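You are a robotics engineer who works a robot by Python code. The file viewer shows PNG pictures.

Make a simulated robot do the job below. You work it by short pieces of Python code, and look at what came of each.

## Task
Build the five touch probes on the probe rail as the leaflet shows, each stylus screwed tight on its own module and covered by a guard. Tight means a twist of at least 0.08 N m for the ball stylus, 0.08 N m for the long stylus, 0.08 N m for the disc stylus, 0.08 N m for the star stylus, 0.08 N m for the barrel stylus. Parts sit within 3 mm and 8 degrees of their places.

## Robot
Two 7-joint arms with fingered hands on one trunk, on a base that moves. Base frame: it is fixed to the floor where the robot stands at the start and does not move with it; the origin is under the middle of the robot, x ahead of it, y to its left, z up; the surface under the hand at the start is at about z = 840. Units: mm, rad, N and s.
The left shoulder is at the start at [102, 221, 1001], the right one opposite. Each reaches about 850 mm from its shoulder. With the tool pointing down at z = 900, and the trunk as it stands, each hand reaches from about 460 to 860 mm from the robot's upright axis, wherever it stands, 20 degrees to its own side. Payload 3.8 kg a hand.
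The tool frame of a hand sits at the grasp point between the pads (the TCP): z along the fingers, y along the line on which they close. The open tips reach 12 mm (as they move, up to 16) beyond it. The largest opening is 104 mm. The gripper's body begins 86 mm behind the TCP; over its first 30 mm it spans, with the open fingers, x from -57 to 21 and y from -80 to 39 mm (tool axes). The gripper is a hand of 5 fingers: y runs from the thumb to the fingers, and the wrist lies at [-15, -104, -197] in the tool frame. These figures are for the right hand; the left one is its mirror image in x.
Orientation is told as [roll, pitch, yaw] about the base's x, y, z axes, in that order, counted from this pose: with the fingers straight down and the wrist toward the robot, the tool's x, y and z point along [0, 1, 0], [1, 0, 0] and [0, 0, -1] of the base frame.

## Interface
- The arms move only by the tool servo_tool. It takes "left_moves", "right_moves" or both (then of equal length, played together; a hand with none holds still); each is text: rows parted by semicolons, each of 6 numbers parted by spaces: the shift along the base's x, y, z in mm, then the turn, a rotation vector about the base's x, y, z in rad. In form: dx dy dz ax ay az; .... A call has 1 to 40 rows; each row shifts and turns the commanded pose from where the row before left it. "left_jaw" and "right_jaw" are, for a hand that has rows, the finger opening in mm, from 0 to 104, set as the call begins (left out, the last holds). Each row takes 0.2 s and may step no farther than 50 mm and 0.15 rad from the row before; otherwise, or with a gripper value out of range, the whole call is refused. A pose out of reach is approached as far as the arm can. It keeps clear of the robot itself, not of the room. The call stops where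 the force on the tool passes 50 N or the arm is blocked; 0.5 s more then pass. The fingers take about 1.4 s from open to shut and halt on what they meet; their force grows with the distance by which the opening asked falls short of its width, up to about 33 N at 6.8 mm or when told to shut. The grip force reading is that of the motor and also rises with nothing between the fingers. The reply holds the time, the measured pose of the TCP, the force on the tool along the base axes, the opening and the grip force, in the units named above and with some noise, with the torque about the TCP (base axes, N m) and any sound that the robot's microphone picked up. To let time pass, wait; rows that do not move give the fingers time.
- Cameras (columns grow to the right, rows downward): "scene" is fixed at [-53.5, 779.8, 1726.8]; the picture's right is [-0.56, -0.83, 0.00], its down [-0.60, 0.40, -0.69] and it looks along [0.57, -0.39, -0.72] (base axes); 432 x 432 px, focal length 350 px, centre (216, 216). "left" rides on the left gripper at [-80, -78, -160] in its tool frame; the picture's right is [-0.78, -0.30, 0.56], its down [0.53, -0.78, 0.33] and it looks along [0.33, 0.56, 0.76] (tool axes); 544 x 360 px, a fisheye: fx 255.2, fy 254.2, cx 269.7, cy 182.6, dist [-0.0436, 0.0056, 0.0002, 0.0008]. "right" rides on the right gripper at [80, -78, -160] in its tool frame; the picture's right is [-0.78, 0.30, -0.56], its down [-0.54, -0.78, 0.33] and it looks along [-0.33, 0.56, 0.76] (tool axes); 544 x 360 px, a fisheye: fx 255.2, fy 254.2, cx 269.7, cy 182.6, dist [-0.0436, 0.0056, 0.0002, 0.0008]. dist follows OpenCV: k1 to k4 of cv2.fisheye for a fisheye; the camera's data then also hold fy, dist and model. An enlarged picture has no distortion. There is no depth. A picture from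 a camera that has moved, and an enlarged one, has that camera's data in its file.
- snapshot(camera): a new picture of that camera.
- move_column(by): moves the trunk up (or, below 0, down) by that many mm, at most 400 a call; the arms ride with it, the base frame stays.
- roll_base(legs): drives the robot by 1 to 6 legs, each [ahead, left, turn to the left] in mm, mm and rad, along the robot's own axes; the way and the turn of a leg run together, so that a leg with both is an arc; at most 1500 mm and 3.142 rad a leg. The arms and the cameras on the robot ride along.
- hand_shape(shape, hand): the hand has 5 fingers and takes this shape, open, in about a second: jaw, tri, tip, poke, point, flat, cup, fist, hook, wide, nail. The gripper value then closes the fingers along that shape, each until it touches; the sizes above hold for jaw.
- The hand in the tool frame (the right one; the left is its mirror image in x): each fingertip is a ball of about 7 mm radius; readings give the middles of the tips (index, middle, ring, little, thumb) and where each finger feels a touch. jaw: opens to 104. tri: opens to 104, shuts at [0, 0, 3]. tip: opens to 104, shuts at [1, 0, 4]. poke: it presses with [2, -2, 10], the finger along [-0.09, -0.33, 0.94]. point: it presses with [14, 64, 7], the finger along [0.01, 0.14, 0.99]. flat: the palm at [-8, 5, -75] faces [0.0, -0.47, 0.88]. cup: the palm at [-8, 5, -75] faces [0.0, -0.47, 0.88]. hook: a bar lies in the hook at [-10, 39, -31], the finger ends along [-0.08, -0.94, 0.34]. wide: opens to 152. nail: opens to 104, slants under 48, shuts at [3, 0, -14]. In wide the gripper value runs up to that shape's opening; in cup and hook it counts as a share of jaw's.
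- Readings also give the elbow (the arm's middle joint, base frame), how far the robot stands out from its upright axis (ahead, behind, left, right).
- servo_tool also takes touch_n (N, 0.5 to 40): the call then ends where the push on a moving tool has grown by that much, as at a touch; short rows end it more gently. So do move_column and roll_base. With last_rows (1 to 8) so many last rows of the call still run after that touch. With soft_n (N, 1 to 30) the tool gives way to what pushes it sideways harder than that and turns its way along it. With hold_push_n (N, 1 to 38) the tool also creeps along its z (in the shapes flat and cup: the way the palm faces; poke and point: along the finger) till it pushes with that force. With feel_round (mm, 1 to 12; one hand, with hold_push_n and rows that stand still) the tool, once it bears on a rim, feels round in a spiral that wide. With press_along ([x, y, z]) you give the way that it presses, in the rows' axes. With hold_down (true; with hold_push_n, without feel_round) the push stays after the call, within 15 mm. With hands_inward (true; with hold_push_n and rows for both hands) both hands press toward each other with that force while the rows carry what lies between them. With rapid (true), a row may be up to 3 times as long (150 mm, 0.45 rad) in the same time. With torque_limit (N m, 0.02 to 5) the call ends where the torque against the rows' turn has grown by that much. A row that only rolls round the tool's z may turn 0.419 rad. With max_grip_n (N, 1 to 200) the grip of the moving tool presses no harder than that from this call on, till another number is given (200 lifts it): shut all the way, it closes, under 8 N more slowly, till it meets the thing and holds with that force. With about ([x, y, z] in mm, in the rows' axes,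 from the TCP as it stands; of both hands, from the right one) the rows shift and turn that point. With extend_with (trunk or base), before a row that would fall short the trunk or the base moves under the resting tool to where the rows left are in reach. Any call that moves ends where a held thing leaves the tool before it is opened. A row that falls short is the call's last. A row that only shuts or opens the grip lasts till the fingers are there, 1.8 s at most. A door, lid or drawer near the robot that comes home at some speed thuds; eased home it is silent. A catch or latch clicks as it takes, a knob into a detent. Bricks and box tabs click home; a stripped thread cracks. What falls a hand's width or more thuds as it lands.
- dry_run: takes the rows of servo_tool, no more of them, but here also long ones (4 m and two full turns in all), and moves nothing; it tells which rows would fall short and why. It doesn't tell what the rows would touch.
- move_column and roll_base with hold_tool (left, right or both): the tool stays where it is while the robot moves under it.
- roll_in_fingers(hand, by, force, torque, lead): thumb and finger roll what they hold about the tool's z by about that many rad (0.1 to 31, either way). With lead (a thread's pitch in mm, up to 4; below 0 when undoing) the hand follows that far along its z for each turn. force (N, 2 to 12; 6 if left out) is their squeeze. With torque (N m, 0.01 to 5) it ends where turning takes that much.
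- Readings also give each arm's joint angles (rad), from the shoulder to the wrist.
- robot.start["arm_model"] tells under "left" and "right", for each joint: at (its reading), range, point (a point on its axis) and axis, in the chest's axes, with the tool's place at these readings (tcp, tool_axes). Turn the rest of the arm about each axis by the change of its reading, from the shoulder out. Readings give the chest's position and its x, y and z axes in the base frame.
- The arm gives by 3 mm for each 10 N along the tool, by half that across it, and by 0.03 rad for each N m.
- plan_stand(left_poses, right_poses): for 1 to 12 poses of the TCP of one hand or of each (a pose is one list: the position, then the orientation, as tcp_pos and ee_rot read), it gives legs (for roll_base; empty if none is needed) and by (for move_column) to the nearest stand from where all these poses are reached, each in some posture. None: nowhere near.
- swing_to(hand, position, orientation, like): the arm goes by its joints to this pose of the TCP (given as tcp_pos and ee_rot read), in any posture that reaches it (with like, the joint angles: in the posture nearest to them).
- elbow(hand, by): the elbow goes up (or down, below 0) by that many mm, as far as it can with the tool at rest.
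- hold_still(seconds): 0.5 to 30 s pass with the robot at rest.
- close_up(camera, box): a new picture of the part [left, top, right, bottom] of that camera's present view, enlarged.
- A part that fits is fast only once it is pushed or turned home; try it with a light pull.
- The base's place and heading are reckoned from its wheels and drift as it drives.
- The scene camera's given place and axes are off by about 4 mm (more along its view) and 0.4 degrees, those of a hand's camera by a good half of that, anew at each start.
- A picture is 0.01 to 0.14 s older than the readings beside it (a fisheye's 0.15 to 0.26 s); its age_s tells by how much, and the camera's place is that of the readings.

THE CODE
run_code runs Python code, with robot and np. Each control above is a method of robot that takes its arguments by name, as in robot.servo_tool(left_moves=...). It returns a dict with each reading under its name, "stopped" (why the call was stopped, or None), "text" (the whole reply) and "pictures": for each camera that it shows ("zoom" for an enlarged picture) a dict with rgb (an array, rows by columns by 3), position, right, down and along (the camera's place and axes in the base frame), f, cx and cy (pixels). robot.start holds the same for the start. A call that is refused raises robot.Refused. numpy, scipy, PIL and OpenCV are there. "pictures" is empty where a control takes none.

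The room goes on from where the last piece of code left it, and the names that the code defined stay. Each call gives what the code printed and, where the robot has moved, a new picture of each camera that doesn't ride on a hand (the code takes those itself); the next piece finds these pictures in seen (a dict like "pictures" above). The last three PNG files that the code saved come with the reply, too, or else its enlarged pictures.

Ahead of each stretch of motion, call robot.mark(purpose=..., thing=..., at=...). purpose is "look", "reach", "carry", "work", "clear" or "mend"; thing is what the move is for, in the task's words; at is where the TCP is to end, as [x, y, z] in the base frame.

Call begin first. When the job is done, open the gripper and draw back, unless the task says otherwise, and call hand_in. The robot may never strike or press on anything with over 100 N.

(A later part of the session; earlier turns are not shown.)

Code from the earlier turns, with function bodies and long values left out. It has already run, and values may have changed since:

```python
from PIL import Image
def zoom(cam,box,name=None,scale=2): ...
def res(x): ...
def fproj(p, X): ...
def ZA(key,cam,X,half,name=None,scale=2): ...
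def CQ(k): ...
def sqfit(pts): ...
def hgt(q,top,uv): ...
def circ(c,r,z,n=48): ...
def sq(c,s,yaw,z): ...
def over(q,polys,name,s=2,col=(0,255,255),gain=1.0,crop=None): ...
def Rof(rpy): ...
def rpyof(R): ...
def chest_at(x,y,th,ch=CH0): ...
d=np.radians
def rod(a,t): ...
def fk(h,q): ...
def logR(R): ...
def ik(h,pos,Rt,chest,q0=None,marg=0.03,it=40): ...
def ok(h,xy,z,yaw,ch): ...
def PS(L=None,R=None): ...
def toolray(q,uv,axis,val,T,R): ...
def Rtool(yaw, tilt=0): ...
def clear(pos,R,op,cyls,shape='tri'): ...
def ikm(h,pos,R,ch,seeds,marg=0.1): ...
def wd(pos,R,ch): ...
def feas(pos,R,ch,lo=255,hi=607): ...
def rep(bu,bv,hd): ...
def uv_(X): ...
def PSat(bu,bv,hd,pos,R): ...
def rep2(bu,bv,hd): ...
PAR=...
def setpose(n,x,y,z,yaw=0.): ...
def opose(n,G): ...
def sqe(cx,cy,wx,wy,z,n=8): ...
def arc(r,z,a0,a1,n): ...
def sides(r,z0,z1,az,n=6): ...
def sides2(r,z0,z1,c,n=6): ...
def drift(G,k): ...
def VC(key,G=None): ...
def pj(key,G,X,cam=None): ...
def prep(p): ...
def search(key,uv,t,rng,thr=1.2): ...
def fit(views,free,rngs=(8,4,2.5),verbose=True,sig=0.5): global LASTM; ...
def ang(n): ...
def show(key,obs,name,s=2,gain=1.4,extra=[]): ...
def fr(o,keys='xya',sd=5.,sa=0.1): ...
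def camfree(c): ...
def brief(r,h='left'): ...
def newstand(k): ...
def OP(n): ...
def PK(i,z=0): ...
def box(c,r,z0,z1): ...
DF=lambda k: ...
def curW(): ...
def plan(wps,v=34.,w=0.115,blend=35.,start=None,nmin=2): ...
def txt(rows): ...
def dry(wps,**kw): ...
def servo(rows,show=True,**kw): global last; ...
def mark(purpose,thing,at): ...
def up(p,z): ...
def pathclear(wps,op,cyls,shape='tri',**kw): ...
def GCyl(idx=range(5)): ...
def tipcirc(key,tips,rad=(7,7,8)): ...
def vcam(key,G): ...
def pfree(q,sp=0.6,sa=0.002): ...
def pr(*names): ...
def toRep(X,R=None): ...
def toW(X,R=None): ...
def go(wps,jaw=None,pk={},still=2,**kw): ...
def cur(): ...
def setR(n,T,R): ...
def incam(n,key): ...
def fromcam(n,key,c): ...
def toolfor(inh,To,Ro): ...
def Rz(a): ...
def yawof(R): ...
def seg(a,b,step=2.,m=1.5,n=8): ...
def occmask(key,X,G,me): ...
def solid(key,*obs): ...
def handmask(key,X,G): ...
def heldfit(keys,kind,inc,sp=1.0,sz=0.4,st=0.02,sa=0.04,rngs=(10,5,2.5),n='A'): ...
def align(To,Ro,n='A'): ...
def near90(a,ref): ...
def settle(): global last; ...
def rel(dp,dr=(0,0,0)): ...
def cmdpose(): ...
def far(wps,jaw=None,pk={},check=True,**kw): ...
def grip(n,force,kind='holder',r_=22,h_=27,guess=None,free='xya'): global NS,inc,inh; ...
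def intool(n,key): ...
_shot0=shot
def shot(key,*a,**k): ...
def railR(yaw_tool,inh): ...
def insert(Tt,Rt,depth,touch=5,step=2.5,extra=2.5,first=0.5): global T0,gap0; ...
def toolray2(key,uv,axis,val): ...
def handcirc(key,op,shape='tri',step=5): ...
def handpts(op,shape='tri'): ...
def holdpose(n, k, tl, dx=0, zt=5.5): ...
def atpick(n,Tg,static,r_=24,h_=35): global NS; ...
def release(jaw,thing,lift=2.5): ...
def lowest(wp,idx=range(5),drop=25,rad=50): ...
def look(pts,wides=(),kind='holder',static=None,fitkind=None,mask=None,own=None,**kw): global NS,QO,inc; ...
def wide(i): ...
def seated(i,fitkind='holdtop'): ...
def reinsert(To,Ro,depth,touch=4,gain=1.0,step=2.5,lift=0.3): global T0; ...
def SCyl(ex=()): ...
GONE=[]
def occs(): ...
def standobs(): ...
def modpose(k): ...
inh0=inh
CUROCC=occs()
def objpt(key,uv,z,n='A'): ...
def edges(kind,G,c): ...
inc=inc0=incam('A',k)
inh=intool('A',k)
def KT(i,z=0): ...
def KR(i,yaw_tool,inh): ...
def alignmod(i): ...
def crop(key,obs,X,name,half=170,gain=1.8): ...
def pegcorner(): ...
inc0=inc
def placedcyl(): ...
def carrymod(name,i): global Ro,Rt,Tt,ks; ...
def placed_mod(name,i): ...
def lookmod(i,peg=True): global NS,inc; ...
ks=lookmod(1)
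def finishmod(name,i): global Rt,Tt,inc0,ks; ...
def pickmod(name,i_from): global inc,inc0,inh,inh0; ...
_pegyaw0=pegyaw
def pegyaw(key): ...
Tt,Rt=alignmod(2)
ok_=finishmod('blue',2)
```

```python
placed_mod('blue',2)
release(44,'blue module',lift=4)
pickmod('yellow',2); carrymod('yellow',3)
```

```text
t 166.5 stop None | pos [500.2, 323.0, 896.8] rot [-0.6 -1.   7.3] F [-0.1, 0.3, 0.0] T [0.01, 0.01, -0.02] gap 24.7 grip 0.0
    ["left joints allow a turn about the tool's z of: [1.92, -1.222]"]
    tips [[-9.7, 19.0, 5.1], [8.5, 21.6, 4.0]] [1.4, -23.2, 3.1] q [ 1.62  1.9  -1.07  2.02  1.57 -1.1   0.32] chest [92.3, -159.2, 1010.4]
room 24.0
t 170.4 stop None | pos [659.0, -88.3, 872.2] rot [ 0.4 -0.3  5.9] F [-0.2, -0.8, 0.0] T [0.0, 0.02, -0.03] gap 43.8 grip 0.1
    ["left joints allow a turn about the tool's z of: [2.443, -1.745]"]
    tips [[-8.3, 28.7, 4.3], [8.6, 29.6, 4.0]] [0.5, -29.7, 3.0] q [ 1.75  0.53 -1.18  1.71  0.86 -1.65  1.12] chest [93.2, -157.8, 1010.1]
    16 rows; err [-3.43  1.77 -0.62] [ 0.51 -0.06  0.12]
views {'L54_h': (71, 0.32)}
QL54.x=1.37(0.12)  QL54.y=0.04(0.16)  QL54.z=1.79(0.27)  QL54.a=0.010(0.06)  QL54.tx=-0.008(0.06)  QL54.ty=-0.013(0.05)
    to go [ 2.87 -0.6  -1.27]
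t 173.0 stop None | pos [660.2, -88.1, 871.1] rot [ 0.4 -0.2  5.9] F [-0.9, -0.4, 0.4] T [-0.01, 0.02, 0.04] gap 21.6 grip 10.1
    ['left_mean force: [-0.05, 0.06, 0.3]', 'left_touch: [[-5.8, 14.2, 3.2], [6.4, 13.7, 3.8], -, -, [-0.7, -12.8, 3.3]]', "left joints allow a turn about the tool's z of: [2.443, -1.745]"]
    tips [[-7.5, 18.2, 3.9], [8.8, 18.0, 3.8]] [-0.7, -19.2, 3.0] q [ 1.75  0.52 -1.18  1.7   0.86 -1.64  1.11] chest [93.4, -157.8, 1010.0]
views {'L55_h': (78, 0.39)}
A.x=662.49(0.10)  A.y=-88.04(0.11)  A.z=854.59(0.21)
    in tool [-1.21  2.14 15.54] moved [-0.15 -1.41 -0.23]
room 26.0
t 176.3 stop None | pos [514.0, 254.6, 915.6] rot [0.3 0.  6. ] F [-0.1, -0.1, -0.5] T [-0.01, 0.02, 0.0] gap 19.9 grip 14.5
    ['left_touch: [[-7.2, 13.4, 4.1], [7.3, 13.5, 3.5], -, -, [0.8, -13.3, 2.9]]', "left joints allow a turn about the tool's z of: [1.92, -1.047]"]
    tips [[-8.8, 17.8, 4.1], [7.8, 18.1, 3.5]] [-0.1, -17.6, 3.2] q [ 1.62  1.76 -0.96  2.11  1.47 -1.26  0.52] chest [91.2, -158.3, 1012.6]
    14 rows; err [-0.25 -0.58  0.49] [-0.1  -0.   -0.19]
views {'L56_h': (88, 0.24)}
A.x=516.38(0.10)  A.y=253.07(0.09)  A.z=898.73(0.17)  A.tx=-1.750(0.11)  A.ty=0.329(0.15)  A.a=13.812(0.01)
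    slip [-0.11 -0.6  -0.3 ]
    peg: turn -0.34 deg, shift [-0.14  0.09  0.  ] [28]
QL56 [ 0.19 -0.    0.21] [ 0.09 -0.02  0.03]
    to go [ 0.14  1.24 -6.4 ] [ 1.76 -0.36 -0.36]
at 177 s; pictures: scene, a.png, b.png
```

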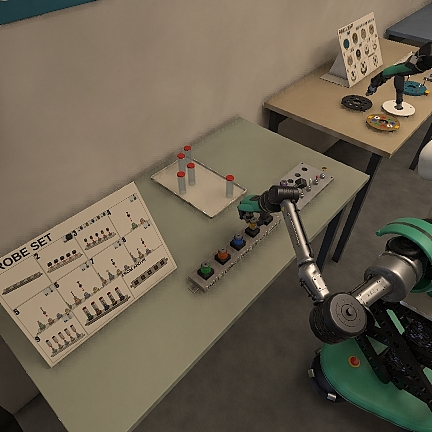

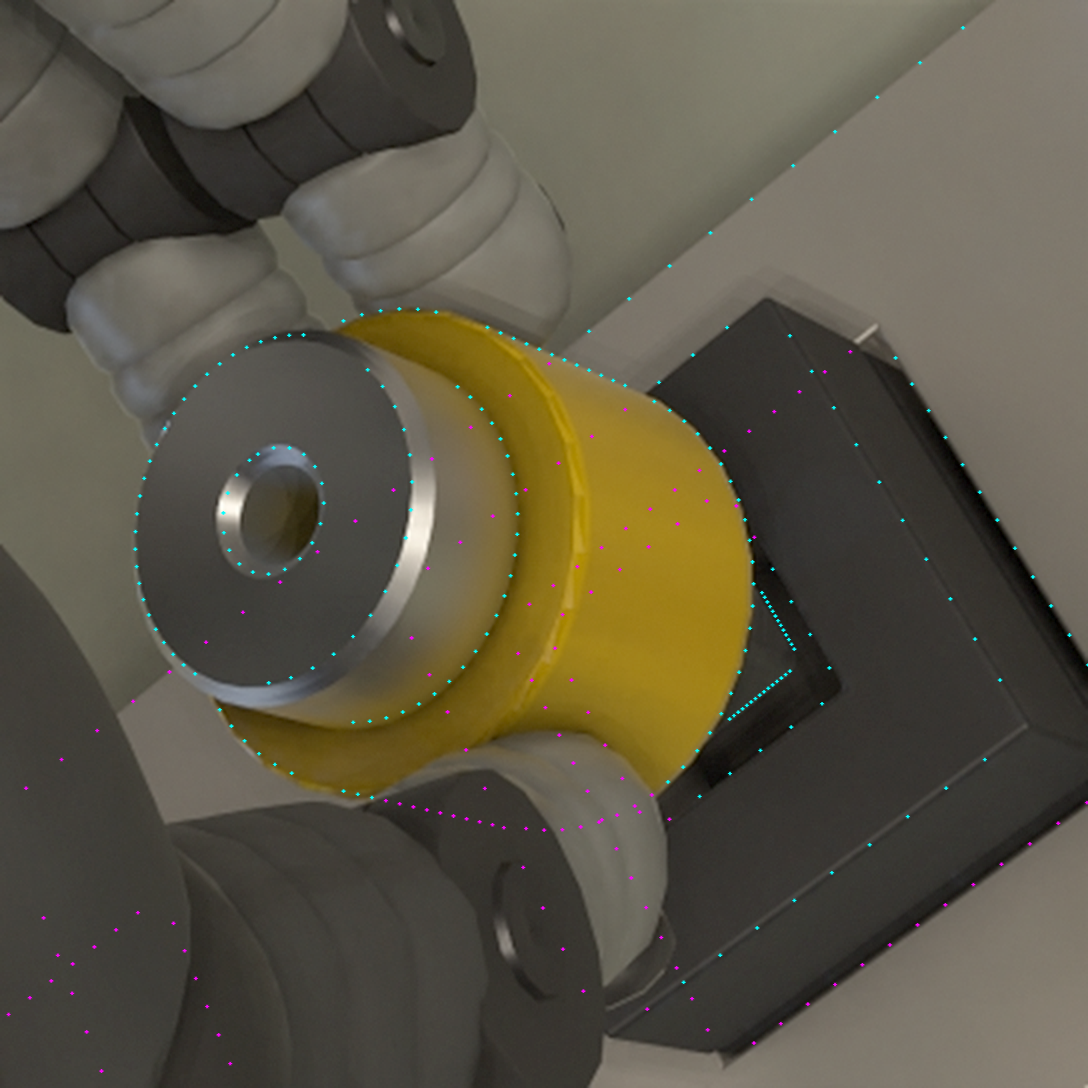

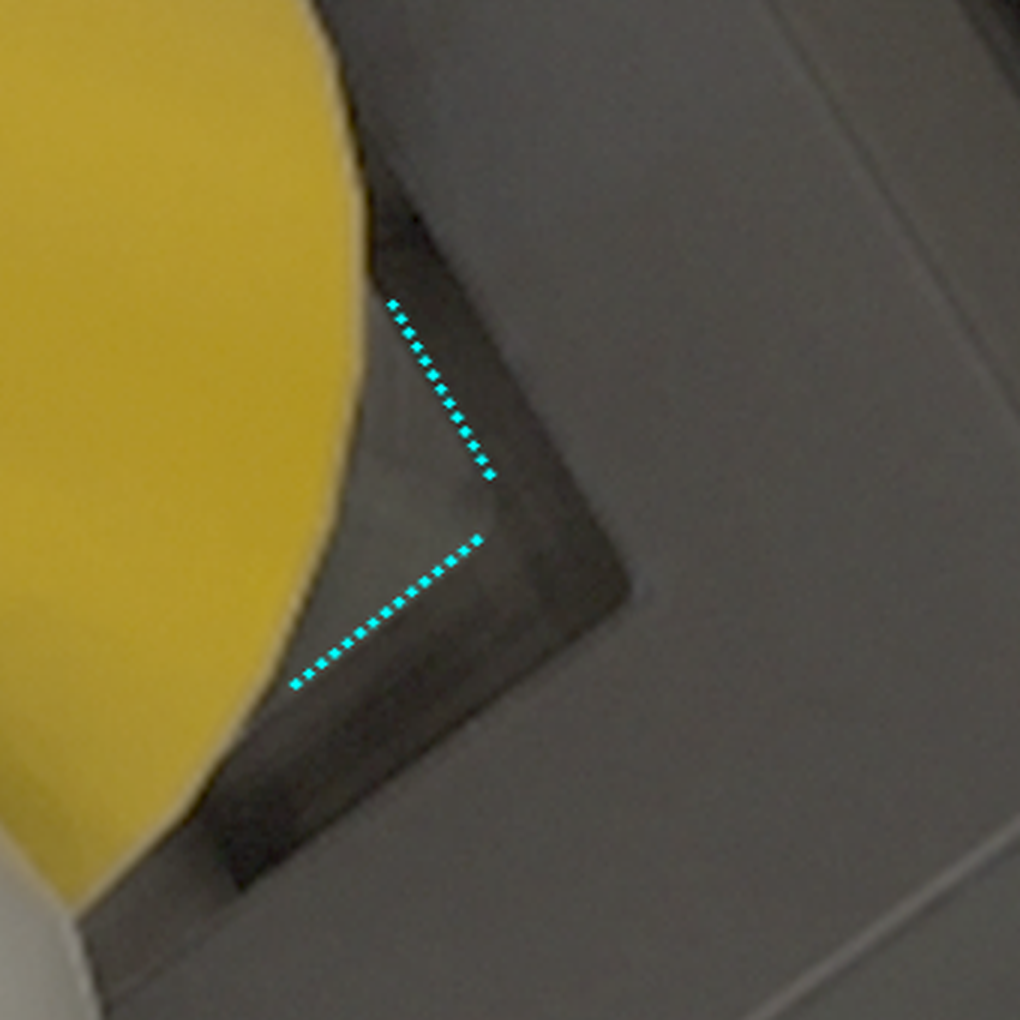

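```python
ok_=finishmod('yellow',3); print(ok_); import shutil; shutil.copy('a.png','c.png')
if ok_:
    placed_mod('yellow',3)
    release(44,'yellow module',lift=4)
    pickmod('purple',3); carrymod('purple',4)
```

```text
t 179.7 stop stopped in row 10 (left hand): the force on the tool changed by as much as was asked; the commanded pose now lies on the row's line, as far along as the tool got | pos [516.9, 254.5, 896.8] rot [ 2.1 -0.6  6. ] F [-1.4, -1.4, 2.1] T [0.01, 0.02, 0.0] gap 21.1 grip 14.1
    ['left_touch: [[-6.5, 12.6, 3.2], [7.0, 12.9, 4.3], -, -, [-1.3, -14.1, 3.0]]', "left joints allow a turn about the tool's z of: [2.094, -1.047]", "stopped in row 10 (left hand): the force on the tool changed by as much as was asked; the commanded pose now lies on the row's line, as far along as the tool got"]
    tips [[-9.2, 17.6, 3.0], [8.3, 17.9, 3.7]] [-1.7, -18.9, 3.0] q [ 1.58  1.77 -0.99  2.14  1.41 -1.21  0.54] chest [90.9, -158.5, 1012.5]
    in by 11.8 of 12.0
t 180.9 stop None | pos [515.0, 254.6, 895.0] rot [ 2.2 -0.7  6. ] F [-1.3, 0.5, 9.6] T [-0.02, 0.05, -0.02] gap 21.0 grip 13.9
    ['left_mean force: [-0.64, 0.18, 7.16]', 'left_touch: [[-6.9, 13.1, 3.1], [7.2, 13.4, 3.9], -, -, [-0.8, -13.7, 3.5]]', "left joints allow a turn about the tool's z of: [2.094, -1.047]"]
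    tips [[-9.5, 17.2, 3.0], [8.3, 17.9, 3.7]] [-1.7, -18.9, 3.0] q [ 1.58  1.77 -0.99  2.14  1.41 -1.2   0.54] chest [91.5, -160.4, 1013.0]
views {'L57_h': (70, 0.25)}
A.x=517.34(0.19)  A.y=254.19(0.20)  A.z=878.83(0.22)  A.tx=-0.466(0.22)  A.ty=-0.346(0.23)  A.a=13.810(0.01)
    slip [-0.35 -0.69  0.28]
QL57 [0.77 0.32 1.62] [ 0.06 -0.02 -0.01]
seat [ 0.55 -0.01 -0.1 ] [-0.5 -0.4]
True
t 181.8 stop None | pos [516.1, 254.7, 896.0] rot [ 2.1 -0.5  6. ] F [0.3, 0.0, -0.3] T [-0.05, -0.05, 0.01] gap 27.0 grip 0.0
    ["left joints allow a turn about the tool's z of: [2.094, -1.047]"]
    tips [[-8.7, 21.5, 3.9], [7.8, 20.4, 4.0]] [-0.9, -23.3, 2.6] q [ 1.58  1.77 -0.98  2.14  1.41 -1.21  0.54] chest [91.5, -159.1, 1011.9]
room 14.0
t 184.8 stop None | pos [637.6, 6.2, 873.0] rot [-0.5  0.   5.5] F [0.2, -0.4, 0.7] T [-0.01, -0.01, -0.02] gap 44.0 grip 0.0
    ["left joints allow a turn about the tool's z of: [2.443, -2.269]"]
    tips [[-9.1, 27.5, 3.6], [8.5, 29.3, 4.4]] [0.3, -29.9, 2.4] q [ 1.64  0.83 -1.06  1.9   0.93 -1.59  1.  ] chest [91.5, -158.8, 1013.4]
    12 rows; err [-2.68 -0.74  0.68] [-0.36 -0.   -0.32]
views {'L58_h': (69, 0.14)}
QL58.x=2.54(0.11)  QL58.y=0.34(0.14)  QL58.z=0.72(0.25)  QL58.a=0.006(0.05)  QL58.tx=-0.001(0.06)  QL58.ty=-0.003(0.05)
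    to go [ 0.94  1.61 -1.49]
t 187.3 stop None | pos [637.3, 9.0, 871.1] rot [-0.5  0.   5.5] F [-1.1, -0.2, -0.1] T [0.01, 0.03, 0.01] gap 22.3 grip 9.7
    ['left_mean force: [0.22, 0.05, 0.48]', 'left_touch: [[-6.0, 11.4, 3.5], [7.4, 11.6, 4.3], -, -, [-0.2, -15.1, 2.6]]', "left joints allow a turn about the tool's z of: [2.618, -2.443]"]
    tips [[-9.8, 16.2, 3.7], [9.0, 16.6, 3.3]] [-0.5, -20.3, 2.6] q [ 1.64  0.83 -1.06  1.9   0.93 -1.59  1.  ] chest [91.6, -158.7, 1013.4]
views {'L59_h': (81, 0.47)}
A.x=636.91(0.11)  A.y=7.69(0.12)  A.z=854.51(0.24)
    in tool [-0.52 -0.3  15.95] moved [-1.94 -2.65 -0.31]
room 15.0
t 189.6 stop None | pos [536.3, 181.2, 913.8] rot [-0.5  0.   5.5] F [0.2, 0.0, -0.2] T [-0.01, 0.0, 0.01] gap 20.9 grip 13.8
    ['left_touch: [[-7.0, 12.7, 2.7], [7.9, 11.8, 3.3], -, -, [0.2, -15.3, 3.0]]', "left joints allow a turn about the tool's z of: [3.316, -0.873]"]
    tips [[-9.4, 16.1, 3.8], [7.9, 16.2, 3.8]] [0.2, -18.7, 3.0] q [ 1.52  1.54 -0.81  2.16  1.35 -1.39  0.72] chest [92.0, -158.5, 1010.9]
    9 rows; err [-0.6  -0.9  -0.31] [-0.03  0.02 -0.13]
views {'L60_h': (81, 0.25)}
A.x=535.80(0.11)  A.y=181.16(0.09)  A.z=898.26(0.20)  A.tx=-0.328(0.11)  A.ty=0.221(0.15)  A.a=13.696(0.01)
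    slip [0.89 0.33 0.02]
    peg: turn -0.56 deg, shift [-0.11  0.01  0.  ] [21]
QL60 [1.77 1.24 0.06] [ 0.1  -0.01  0.02]
    to go [-2.11 -0.48 -5.78] [ 0.34 -0.24 -0.21]
at 190 s; pictures: scene, c.png, a.png, b.png
```

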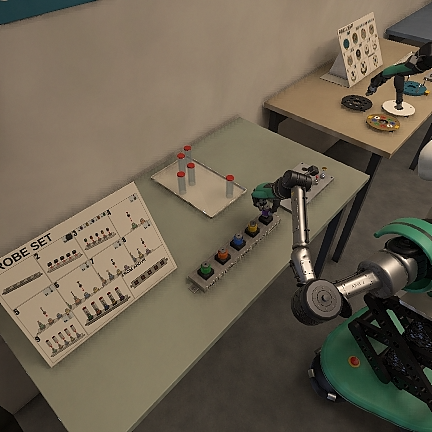

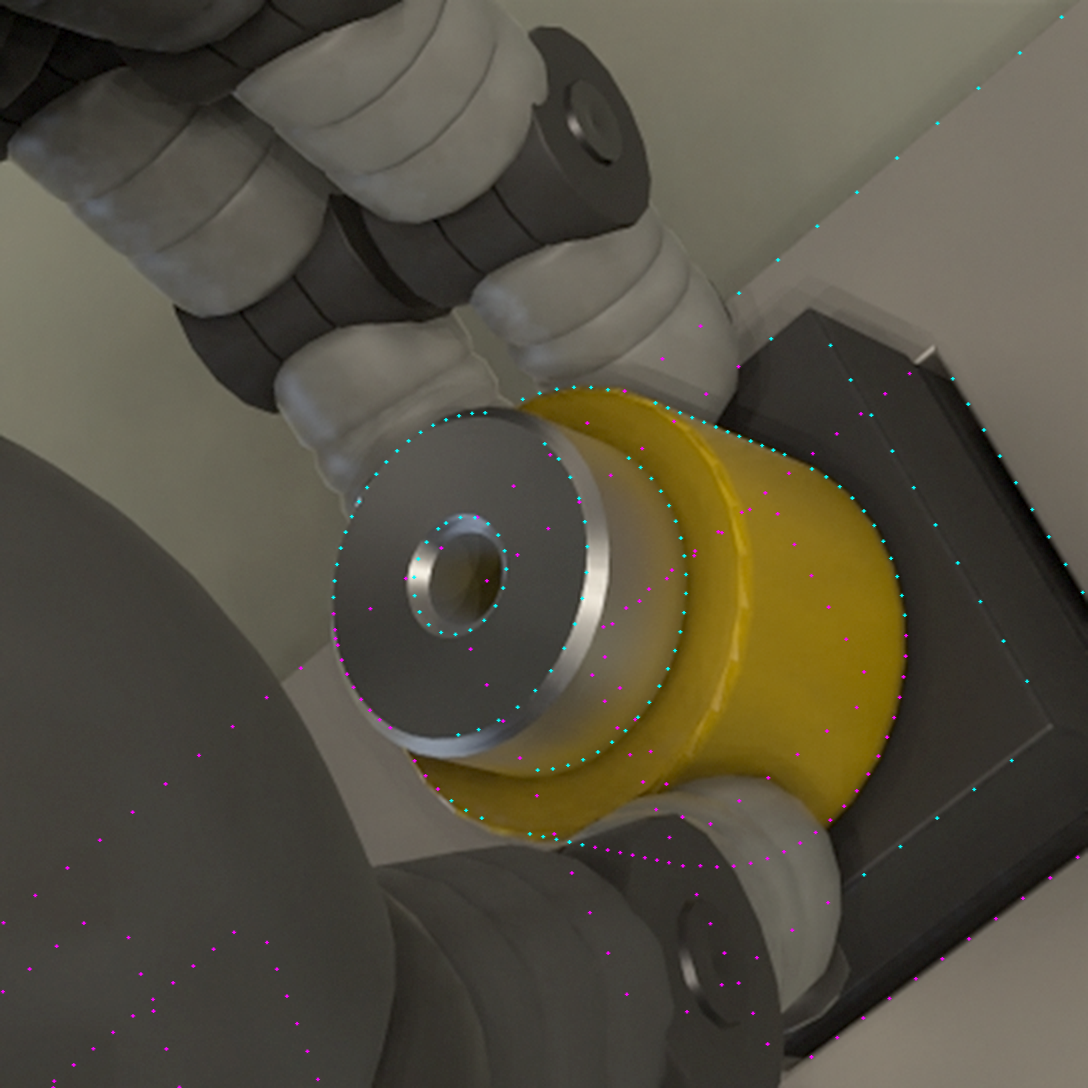

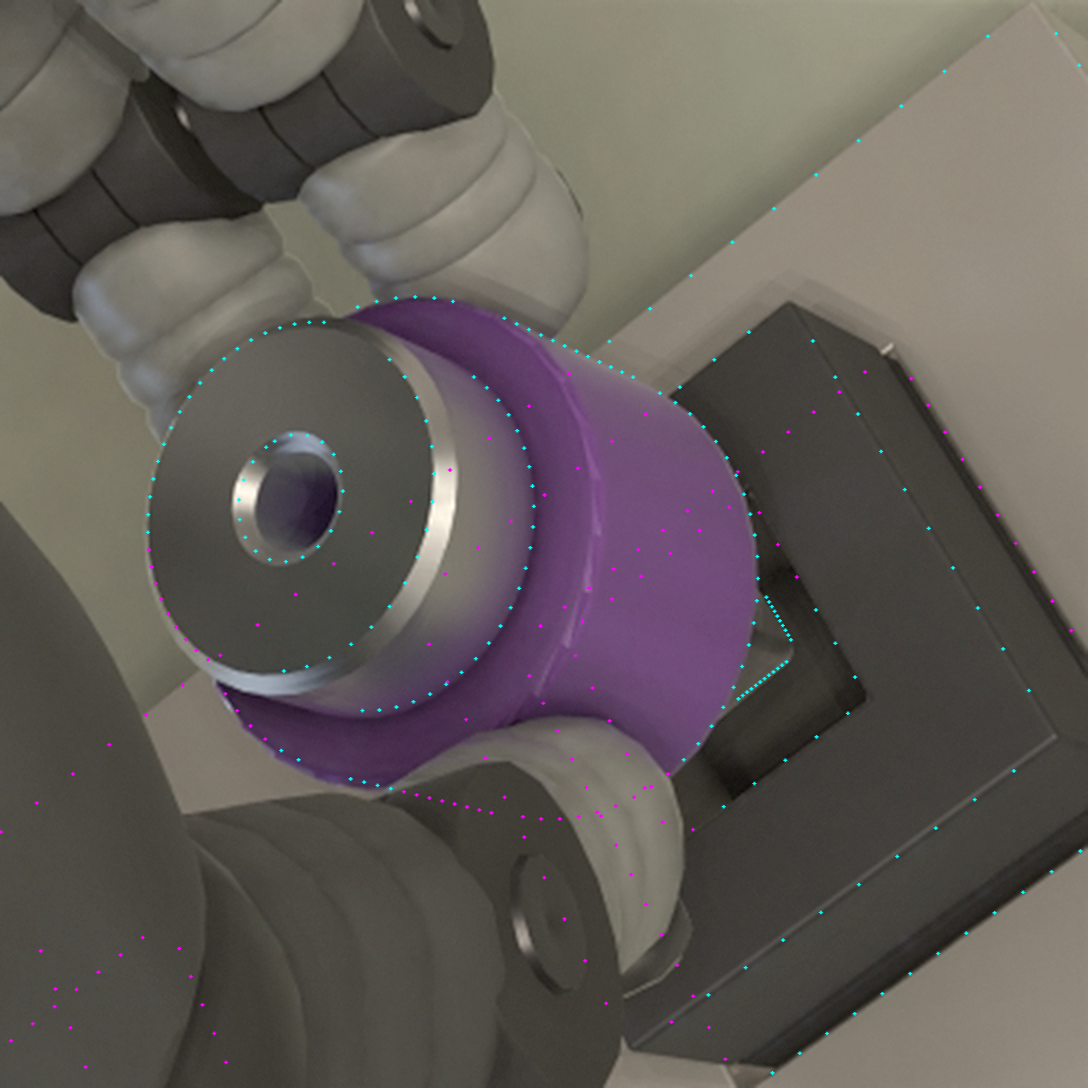

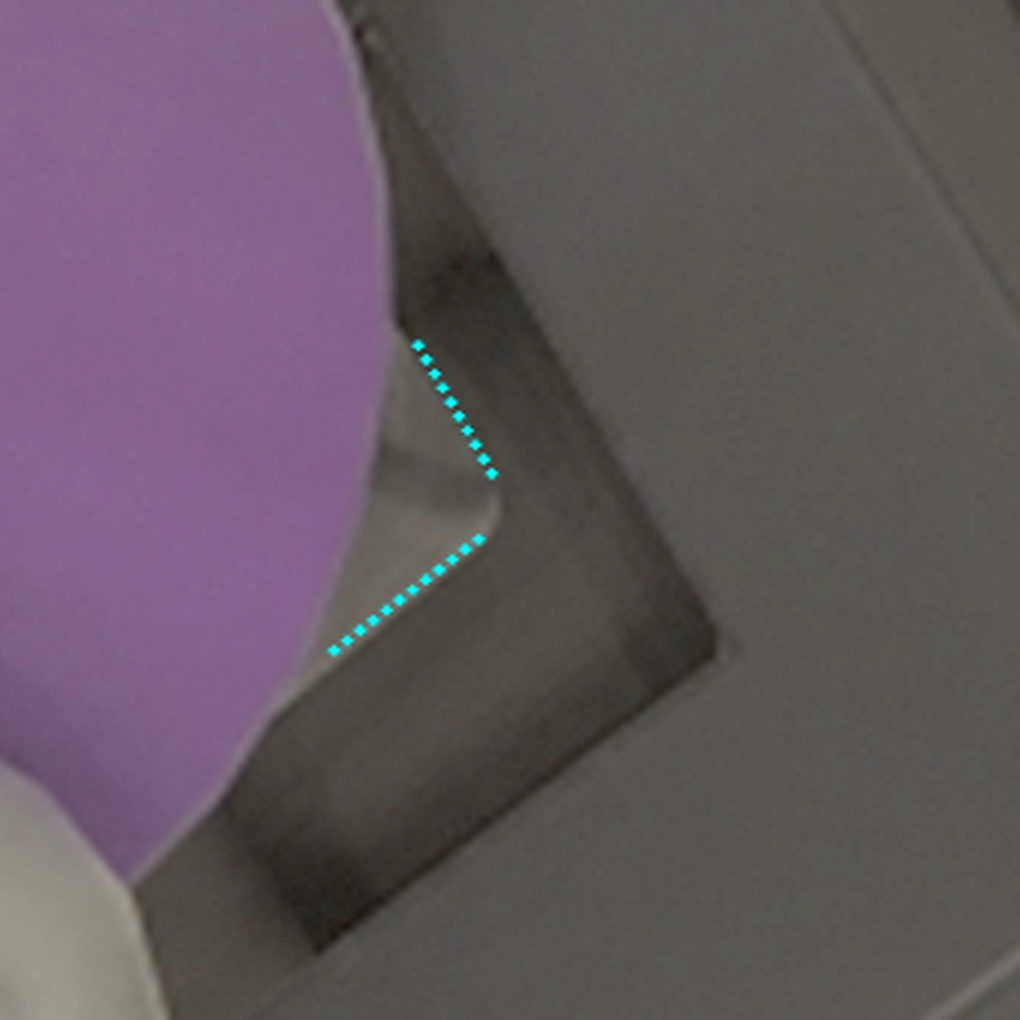

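```python
ok_=finishmod('purple',4); print(ok_)
# leaflet: the stylus pictures, for the length of the threaded stud
zoom('scene',[120,205,140,225],'b.png'); zoom('scene',[82,258,102,278],'c.png')
```

```text
views {'L61_h': (75, 0.28)}
A.x=535.94(0.11)  A.y=180.76(0.10)  A.z=895.67(0.20)  A.tx=0.010(0.11)  A.ty=-0.008(0.15)  A.a=13.696(0.01)
    slip [0.82 0.63 0.04]
    peg: turn -1.51 deg, shift [-0.13 -0.    0.  ] [22]
QL61 [0.18 1.14 0.46] [0.04 0.01 0.03]
    to go [-0.76  0.   -3.58] [-0.02 -0.03  0.8 ]
t 193.5 stop None | pos [535.8, 180.9, 894.8] rot [-0.1 -0.3  6.3] F [-0.1, 0.0, 1.1] T [0.02, -0.02, 0.02] gap 20.9 grip 13.7
    ['left_touch: [[-7.2, 11.5, 2.9], [8.0, 11.8, 4.1], -, -, [0.8, -14.6, 2.8]]', "left joints allow a turn about the tool's z of: [3.491, -0.873]"]
    tips [[-8.9, 15.4, 3.5], [7.9, 16.2, 3.8]] [0.8, -20.4, 3.0] q [ 1.48  1.57 -0.84  2.2   1.31 -1.34  0.76] chest [91.8, -158.6, 1011.0]
    in by 13.2 of 12.0
t 194.6 stop None | pos [534.7, 181.2, 895.9] rot [-0.1 -0.6  6.2] F [0.1, 0.2, 10.1] T [0.02, 0.01, -0.05] gap 21.1 grip 13.9
    ['left_mean force: [-0.38, 0.18, 7.32]', 'left_touch: [[-6.5, 12.1, 2.9], [7.1, 12.0, 4.0], -, -, [0.7, -14.9, 3.5]]', "left joints allow a turn about the tool's z of: [3.491, -0.873]"]
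    tips [[-8.9, 15.1, 3.3], [7.9, 16.2, 3.8]] [0.8, -20.4, 3.0] q [ 1.47  1.57 -0.84  2.2   1.3  -1.33  0.76] chest [91.4, -159.0, 1012.6]
views {'L62_h': (58, 0.28)}
A.x=534.31(0.18)  A.y=183.02(0.19)  A.z=879.57(0.24)  A.tx=-0.528(0.23)  A.ty=-0.434(0.24)  A.a=14.505(0.01)
    slip [1.03 1.22 0.25]
QL62 [ 1.58 -0.16  0.45] [ 0.07 -0.01  0.  ]
seat [ 0.73  0.21 -0.52] [-0.5 -0.4]
True
at 195 s; pictures: scene, a.png, b.png, c.png
```

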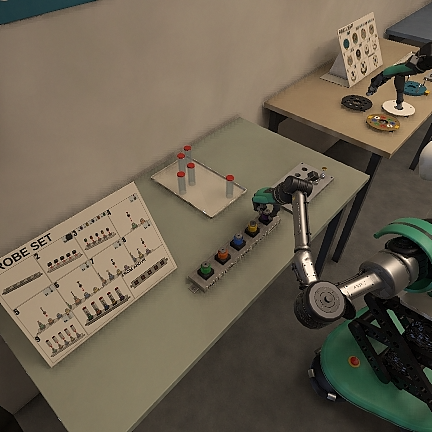

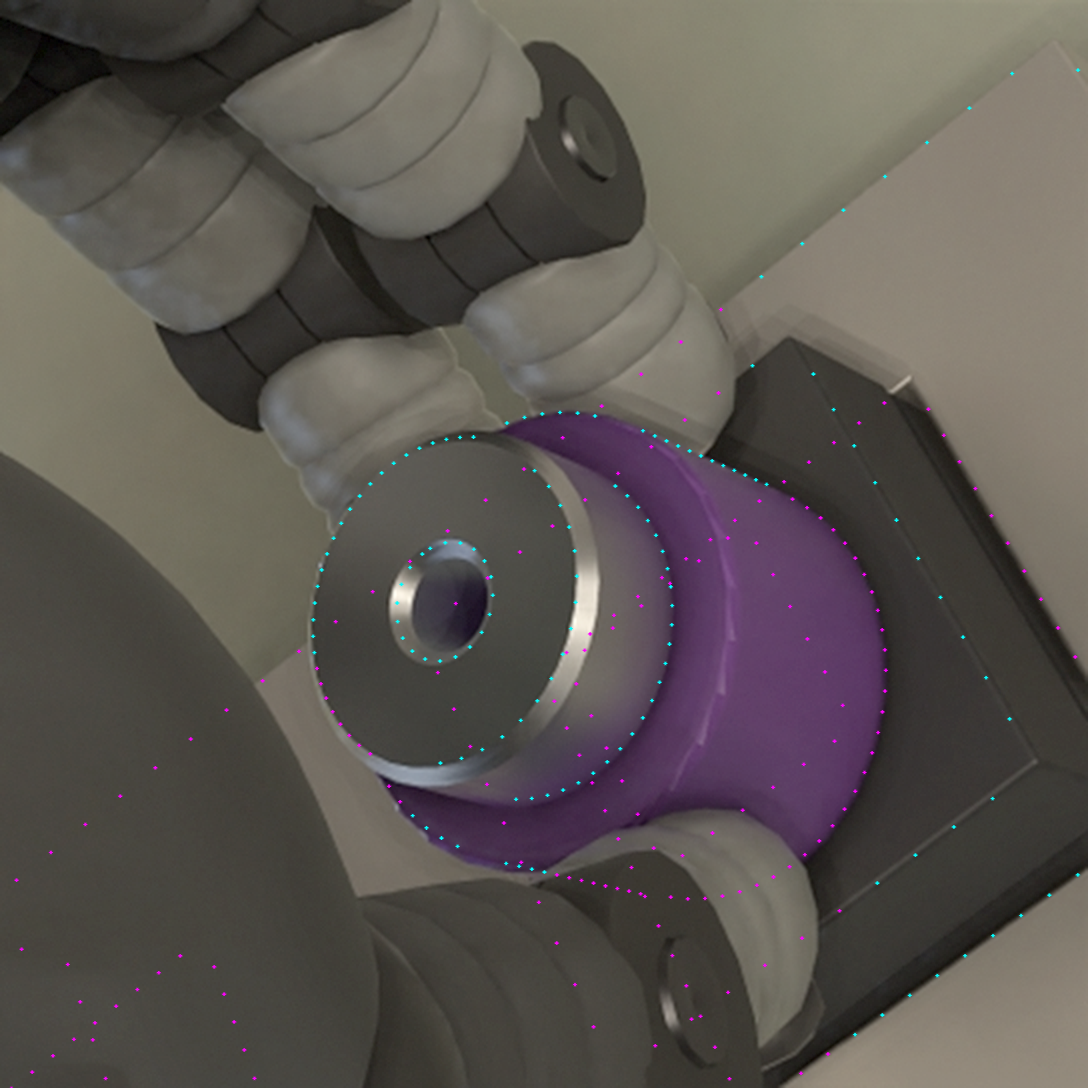

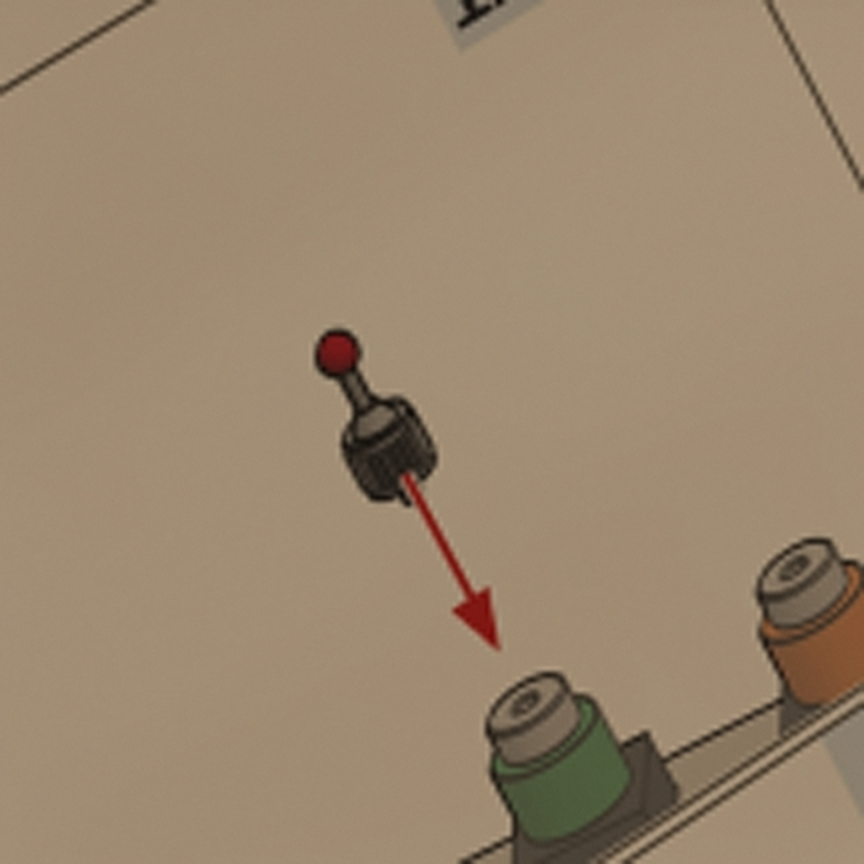

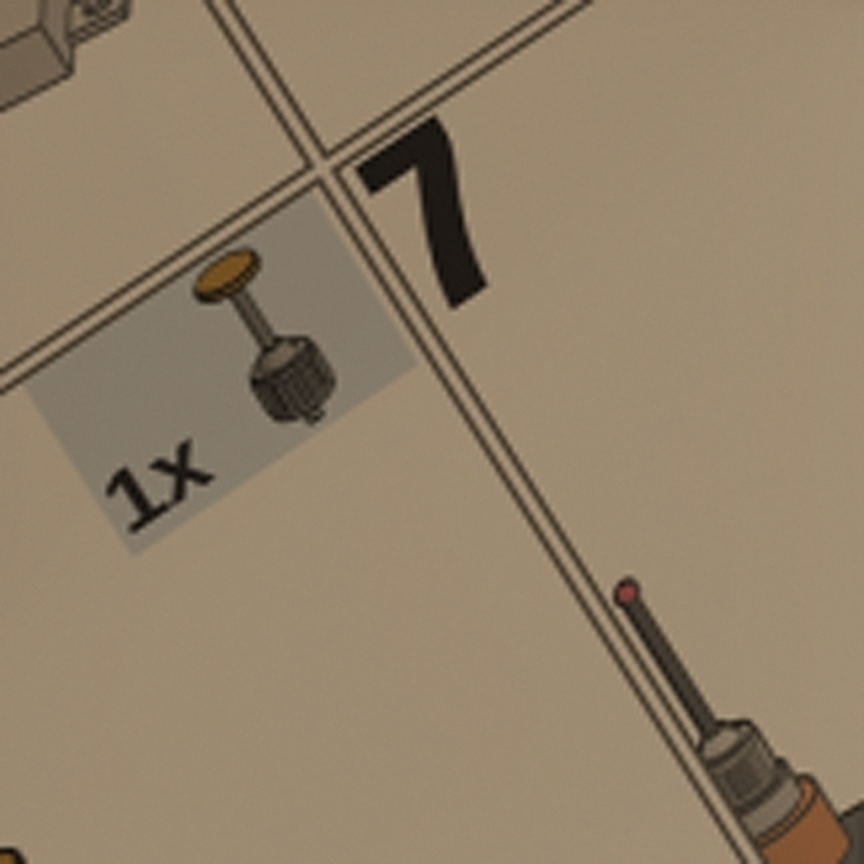

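```python
import inspect
import types
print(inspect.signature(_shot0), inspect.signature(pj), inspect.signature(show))
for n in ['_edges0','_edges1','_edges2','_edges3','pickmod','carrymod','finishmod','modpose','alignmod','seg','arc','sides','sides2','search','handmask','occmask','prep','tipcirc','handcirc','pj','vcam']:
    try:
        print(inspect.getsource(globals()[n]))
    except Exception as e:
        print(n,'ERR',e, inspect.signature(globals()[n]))
r=robot.snapshot(camera='scene'); Image.fromarray(np.asarray(r['pictures']['scene']['rgb']).astype('uint8')).resize((864,864),Image.LANCZOS).save('a.png')
r=robot.snapshot(camera='left'); Image.fromarray(np.asarray(r['pictures']['left']['rgb']).astype('uint8')).resize((1088,720),Image.LANCZOS).save('b.png')
```

```text
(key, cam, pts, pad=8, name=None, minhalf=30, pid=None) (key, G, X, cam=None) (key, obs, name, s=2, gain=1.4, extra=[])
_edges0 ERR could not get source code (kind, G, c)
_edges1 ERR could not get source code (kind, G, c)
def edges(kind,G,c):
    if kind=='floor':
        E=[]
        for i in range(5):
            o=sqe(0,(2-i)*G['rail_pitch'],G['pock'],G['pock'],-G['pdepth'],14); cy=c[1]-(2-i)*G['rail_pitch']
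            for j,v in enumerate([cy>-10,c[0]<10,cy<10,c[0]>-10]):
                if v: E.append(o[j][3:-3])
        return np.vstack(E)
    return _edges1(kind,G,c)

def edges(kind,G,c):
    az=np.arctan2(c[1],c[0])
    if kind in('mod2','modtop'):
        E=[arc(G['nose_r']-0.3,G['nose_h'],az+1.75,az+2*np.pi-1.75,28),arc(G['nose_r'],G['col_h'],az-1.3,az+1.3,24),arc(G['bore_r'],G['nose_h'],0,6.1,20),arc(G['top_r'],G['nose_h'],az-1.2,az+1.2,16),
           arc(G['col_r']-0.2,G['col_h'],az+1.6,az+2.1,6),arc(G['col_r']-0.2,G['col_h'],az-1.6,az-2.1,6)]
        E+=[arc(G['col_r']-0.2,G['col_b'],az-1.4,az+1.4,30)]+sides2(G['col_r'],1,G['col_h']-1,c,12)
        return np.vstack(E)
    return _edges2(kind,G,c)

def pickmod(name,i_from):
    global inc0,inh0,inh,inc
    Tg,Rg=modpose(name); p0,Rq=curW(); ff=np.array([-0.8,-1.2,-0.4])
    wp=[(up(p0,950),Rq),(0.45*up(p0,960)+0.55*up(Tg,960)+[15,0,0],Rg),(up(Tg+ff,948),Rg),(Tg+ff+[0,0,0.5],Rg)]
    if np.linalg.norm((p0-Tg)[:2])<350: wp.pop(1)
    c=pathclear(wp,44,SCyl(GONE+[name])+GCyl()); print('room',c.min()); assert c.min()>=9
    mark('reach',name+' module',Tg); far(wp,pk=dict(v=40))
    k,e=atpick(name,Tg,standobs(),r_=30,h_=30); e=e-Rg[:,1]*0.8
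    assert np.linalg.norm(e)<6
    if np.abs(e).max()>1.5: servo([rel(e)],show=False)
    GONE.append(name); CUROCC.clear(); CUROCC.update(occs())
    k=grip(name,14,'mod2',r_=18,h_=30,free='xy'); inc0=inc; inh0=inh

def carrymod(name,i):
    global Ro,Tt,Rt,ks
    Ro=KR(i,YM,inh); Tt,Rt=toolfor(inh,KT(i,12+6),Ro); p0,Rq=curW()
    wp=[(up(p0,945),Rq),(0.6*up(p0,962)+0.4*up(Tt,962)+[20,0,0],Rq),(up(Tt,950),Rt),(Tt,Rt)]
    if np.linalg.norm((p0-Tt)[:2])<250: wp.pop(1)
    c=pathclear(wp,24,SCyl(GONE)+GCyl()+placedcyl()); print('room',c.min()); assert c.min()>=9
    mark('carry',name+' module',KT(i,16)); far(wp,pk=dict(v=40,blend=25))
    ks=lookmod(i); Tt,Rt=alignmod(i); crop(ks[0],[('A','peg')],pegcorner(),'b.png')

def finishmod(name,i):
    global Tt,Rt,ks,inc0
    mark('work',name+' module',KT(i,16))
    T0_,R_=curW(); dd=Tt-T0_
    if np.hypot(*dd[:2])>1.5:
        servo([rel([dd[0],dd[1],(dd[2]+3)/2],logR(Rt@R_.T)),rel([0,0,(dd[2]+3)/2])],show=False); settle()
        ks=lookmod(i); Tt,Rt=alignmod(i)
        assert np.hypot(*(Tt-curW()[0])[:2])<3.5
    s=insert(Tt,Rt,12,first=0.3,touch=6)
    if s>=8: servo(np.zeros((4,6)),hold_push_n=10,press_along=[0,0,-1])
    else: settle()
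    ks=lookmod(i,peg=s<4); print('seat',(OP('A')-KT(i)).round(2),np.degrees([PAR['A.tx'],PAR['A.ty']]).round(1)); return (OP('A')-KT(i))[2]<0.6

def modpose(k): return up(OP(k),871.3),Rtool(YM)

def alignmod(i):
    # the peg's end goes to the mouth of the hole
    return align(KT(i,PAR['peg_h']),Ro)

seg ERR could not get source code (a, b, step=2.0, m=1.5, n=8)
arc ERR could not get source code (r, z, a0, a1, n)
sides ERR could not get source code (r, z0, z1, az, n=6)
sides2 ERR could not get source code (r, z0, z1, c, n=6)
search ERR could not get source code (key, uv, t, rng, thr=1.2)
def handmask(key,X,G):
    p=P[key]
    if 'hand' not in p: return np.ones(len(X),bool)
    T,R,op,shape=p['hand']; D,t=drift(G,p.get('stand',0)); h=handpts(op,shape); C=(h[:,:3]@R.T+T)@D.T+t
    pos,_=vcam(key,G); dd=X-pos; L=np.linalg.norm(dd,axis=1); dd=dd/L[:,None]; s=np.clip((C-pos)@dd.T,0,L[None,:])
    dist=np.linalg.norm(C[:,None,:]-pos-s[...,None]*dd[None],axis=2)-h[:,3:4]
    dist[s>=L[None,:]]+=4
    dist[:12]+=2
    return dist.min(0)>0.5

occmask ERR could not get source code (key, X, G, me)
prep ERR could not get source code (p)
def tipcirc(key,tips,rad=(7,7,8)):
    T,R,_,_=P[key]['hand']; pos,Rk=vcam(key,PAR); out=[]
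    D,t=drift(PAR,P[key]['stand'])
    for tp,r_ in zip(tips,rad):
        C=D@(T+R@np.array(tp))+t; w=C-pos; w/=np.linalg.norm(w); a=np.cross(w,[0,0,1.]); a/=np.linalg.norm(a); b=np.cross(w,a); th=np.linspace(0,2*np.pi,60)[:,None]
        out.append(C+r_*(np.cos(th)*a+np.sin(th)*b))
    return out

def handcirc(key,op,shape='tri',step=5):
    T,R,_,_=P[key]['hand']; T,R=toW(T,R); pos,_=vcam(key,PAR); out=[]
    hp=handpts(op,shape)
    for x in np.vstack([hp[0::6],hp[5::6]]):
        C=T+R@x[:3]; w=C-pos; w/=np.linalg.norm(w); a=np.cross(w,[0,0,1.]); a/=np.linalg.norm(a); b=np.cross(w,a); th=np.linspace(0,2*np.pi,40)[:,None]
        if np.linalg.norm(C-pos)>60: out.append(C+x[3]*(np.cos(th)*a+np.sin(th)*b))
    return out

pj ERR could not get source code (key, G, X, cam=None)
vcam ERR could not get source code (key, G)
at 195 s; pictures: a.png, b.png
```

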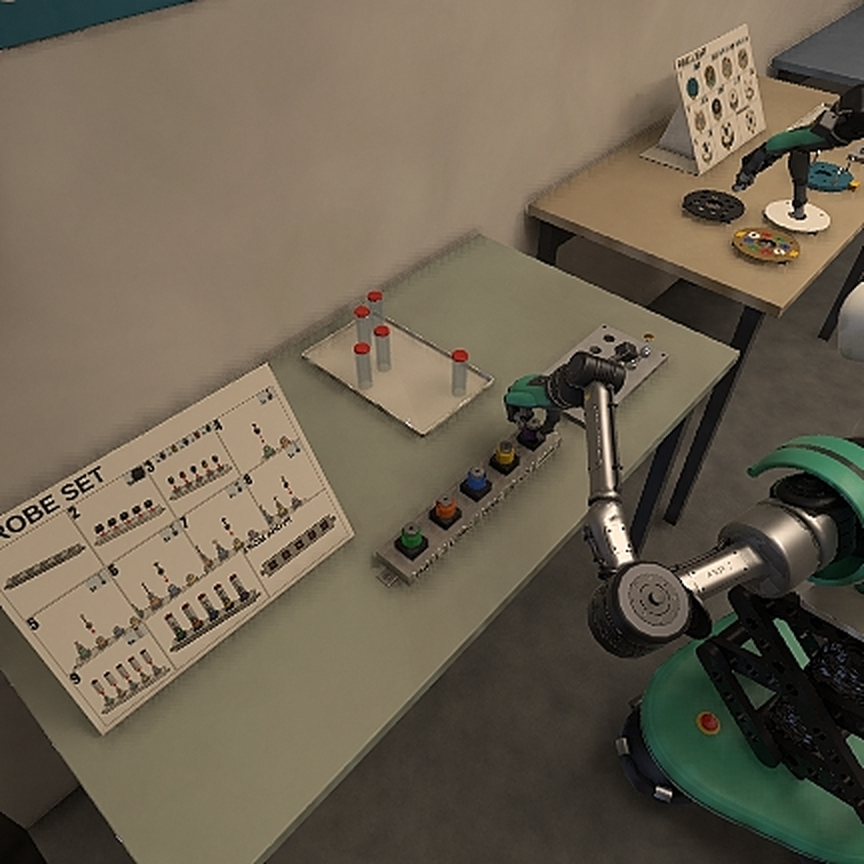

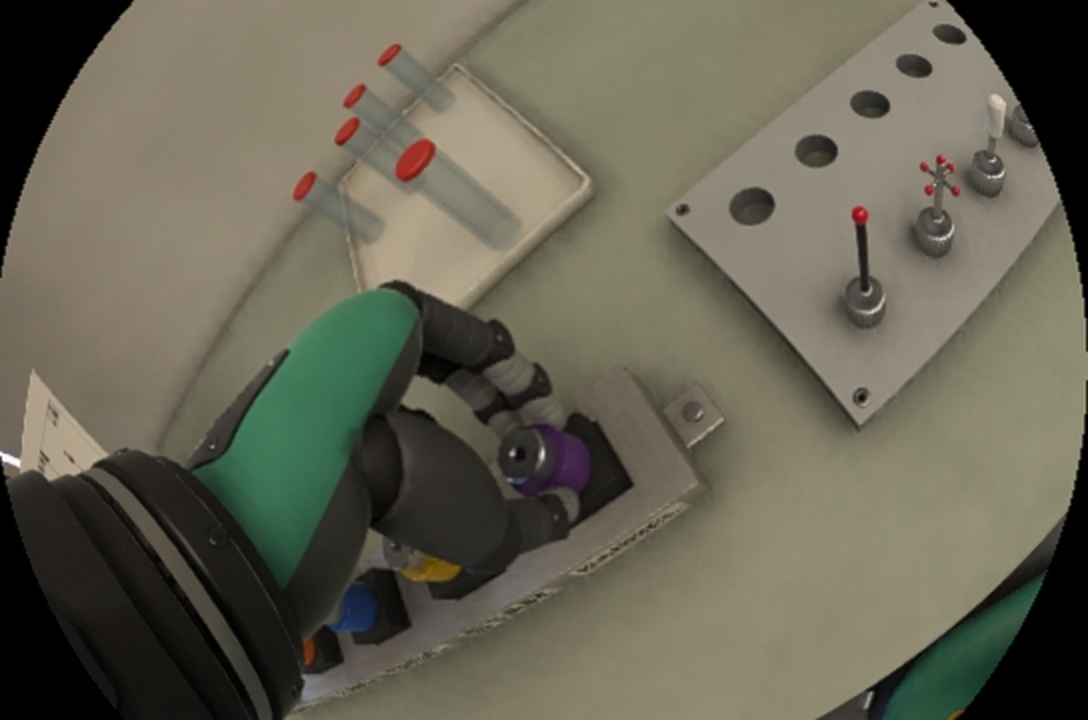

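```python
placed_mod('purple',4); release(44,'purple module',lift=4)
YS=-15
Tg,Rg=up(OP('ball'),867),Rtool(YS); p0,Rq=curW()
wp=[(up(p0,958),Rq),(up(Tg,958),Rg)]
c=pathclear(wp,44,SCyl(GONE)+GCyl()); print('room',c.min()); assert c.min()>=9
mark('reach','ball stylus',Tg); far(wp,pk=dict(v=40))
last=robot.hand_shape(shape='tip',hand='left'); brief(last); print(last['left_fingertips'])
settle()
r=robot.snapshot(camera='left'); Image.fromarray(np.asarray(r['pictures']['left']['rgb']).astype('uint8')).resize((1088,720),Image.LANCZOS).save('b.png')
```

```text
t 195.5 stop None | pos [533.9, 180.3, 896.8] rot [-0.1 -0.2  6.2] F [-0.1, 0.4, -0.3] T [0.0, 0.02, 0.05] gap 27.2 grip 0.1
    ["left joints allow a turn about the tool's z of: [3.491, -0.873]"]
    tips [[-8.3, 18.0, 3.2], [8.5, 19.1, 5.2]] [0.7, -23.2, 3.3] q [ 1.48  1.57 -0.83  2.2   1.31 -1.34  0.76] chest [92.0, -158.9, 1011.2]
room 25.0
t 198.5 stop None | pos [581.8, -106.2, 957.7] rot [  0.3  -0.2 -15.1] F [0.7, 0.3, 0.4] T [0.02, 0.01, -0.04] gap 44.8 grip 0.1
    ["left joints allow a turn about the tool's z of: [2.443, -2.269]"]
    tips [[-8.9, 28.9, 4.0], [9.1, 30.3, 3.4]] [-0.5, -30.8, 3.3] q [ 1.81  0.59 -0.99  1.91  1.11 -1.72  0.87] chest [91.9, -158.9, 1011.4]
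    11 rows; err [-5.2   0.7   0.93] [ 0.21 -0.12  0.13]
t 199.9 stop None | pos [581.8, -105.9, 957.6] rot [  0.2  -0.2 -15.1] F [-0.1, -0.3, 0.9] T [0.02, -0.01, 0.01] gap 95.8 grip 0.0
    tips [[-0.1, 56.8, 3.4], [8.5, -3.0, -44.4]] [0.1, -58.4, 2.3] q [ 1.81  0.59 -0.99  1.91  1.11 -1.72  0.87] chest [91.9, -159.1, 1011.4]
[[-0.1, 56.8, 3.4], [8.5, -3.0, -44.4], [24.7, -7.1, -54.7], [35.9, -8.0, -61.8], [0.1, -58.4, 2.3]]
at 201 s; pictures: scene, b.png
```

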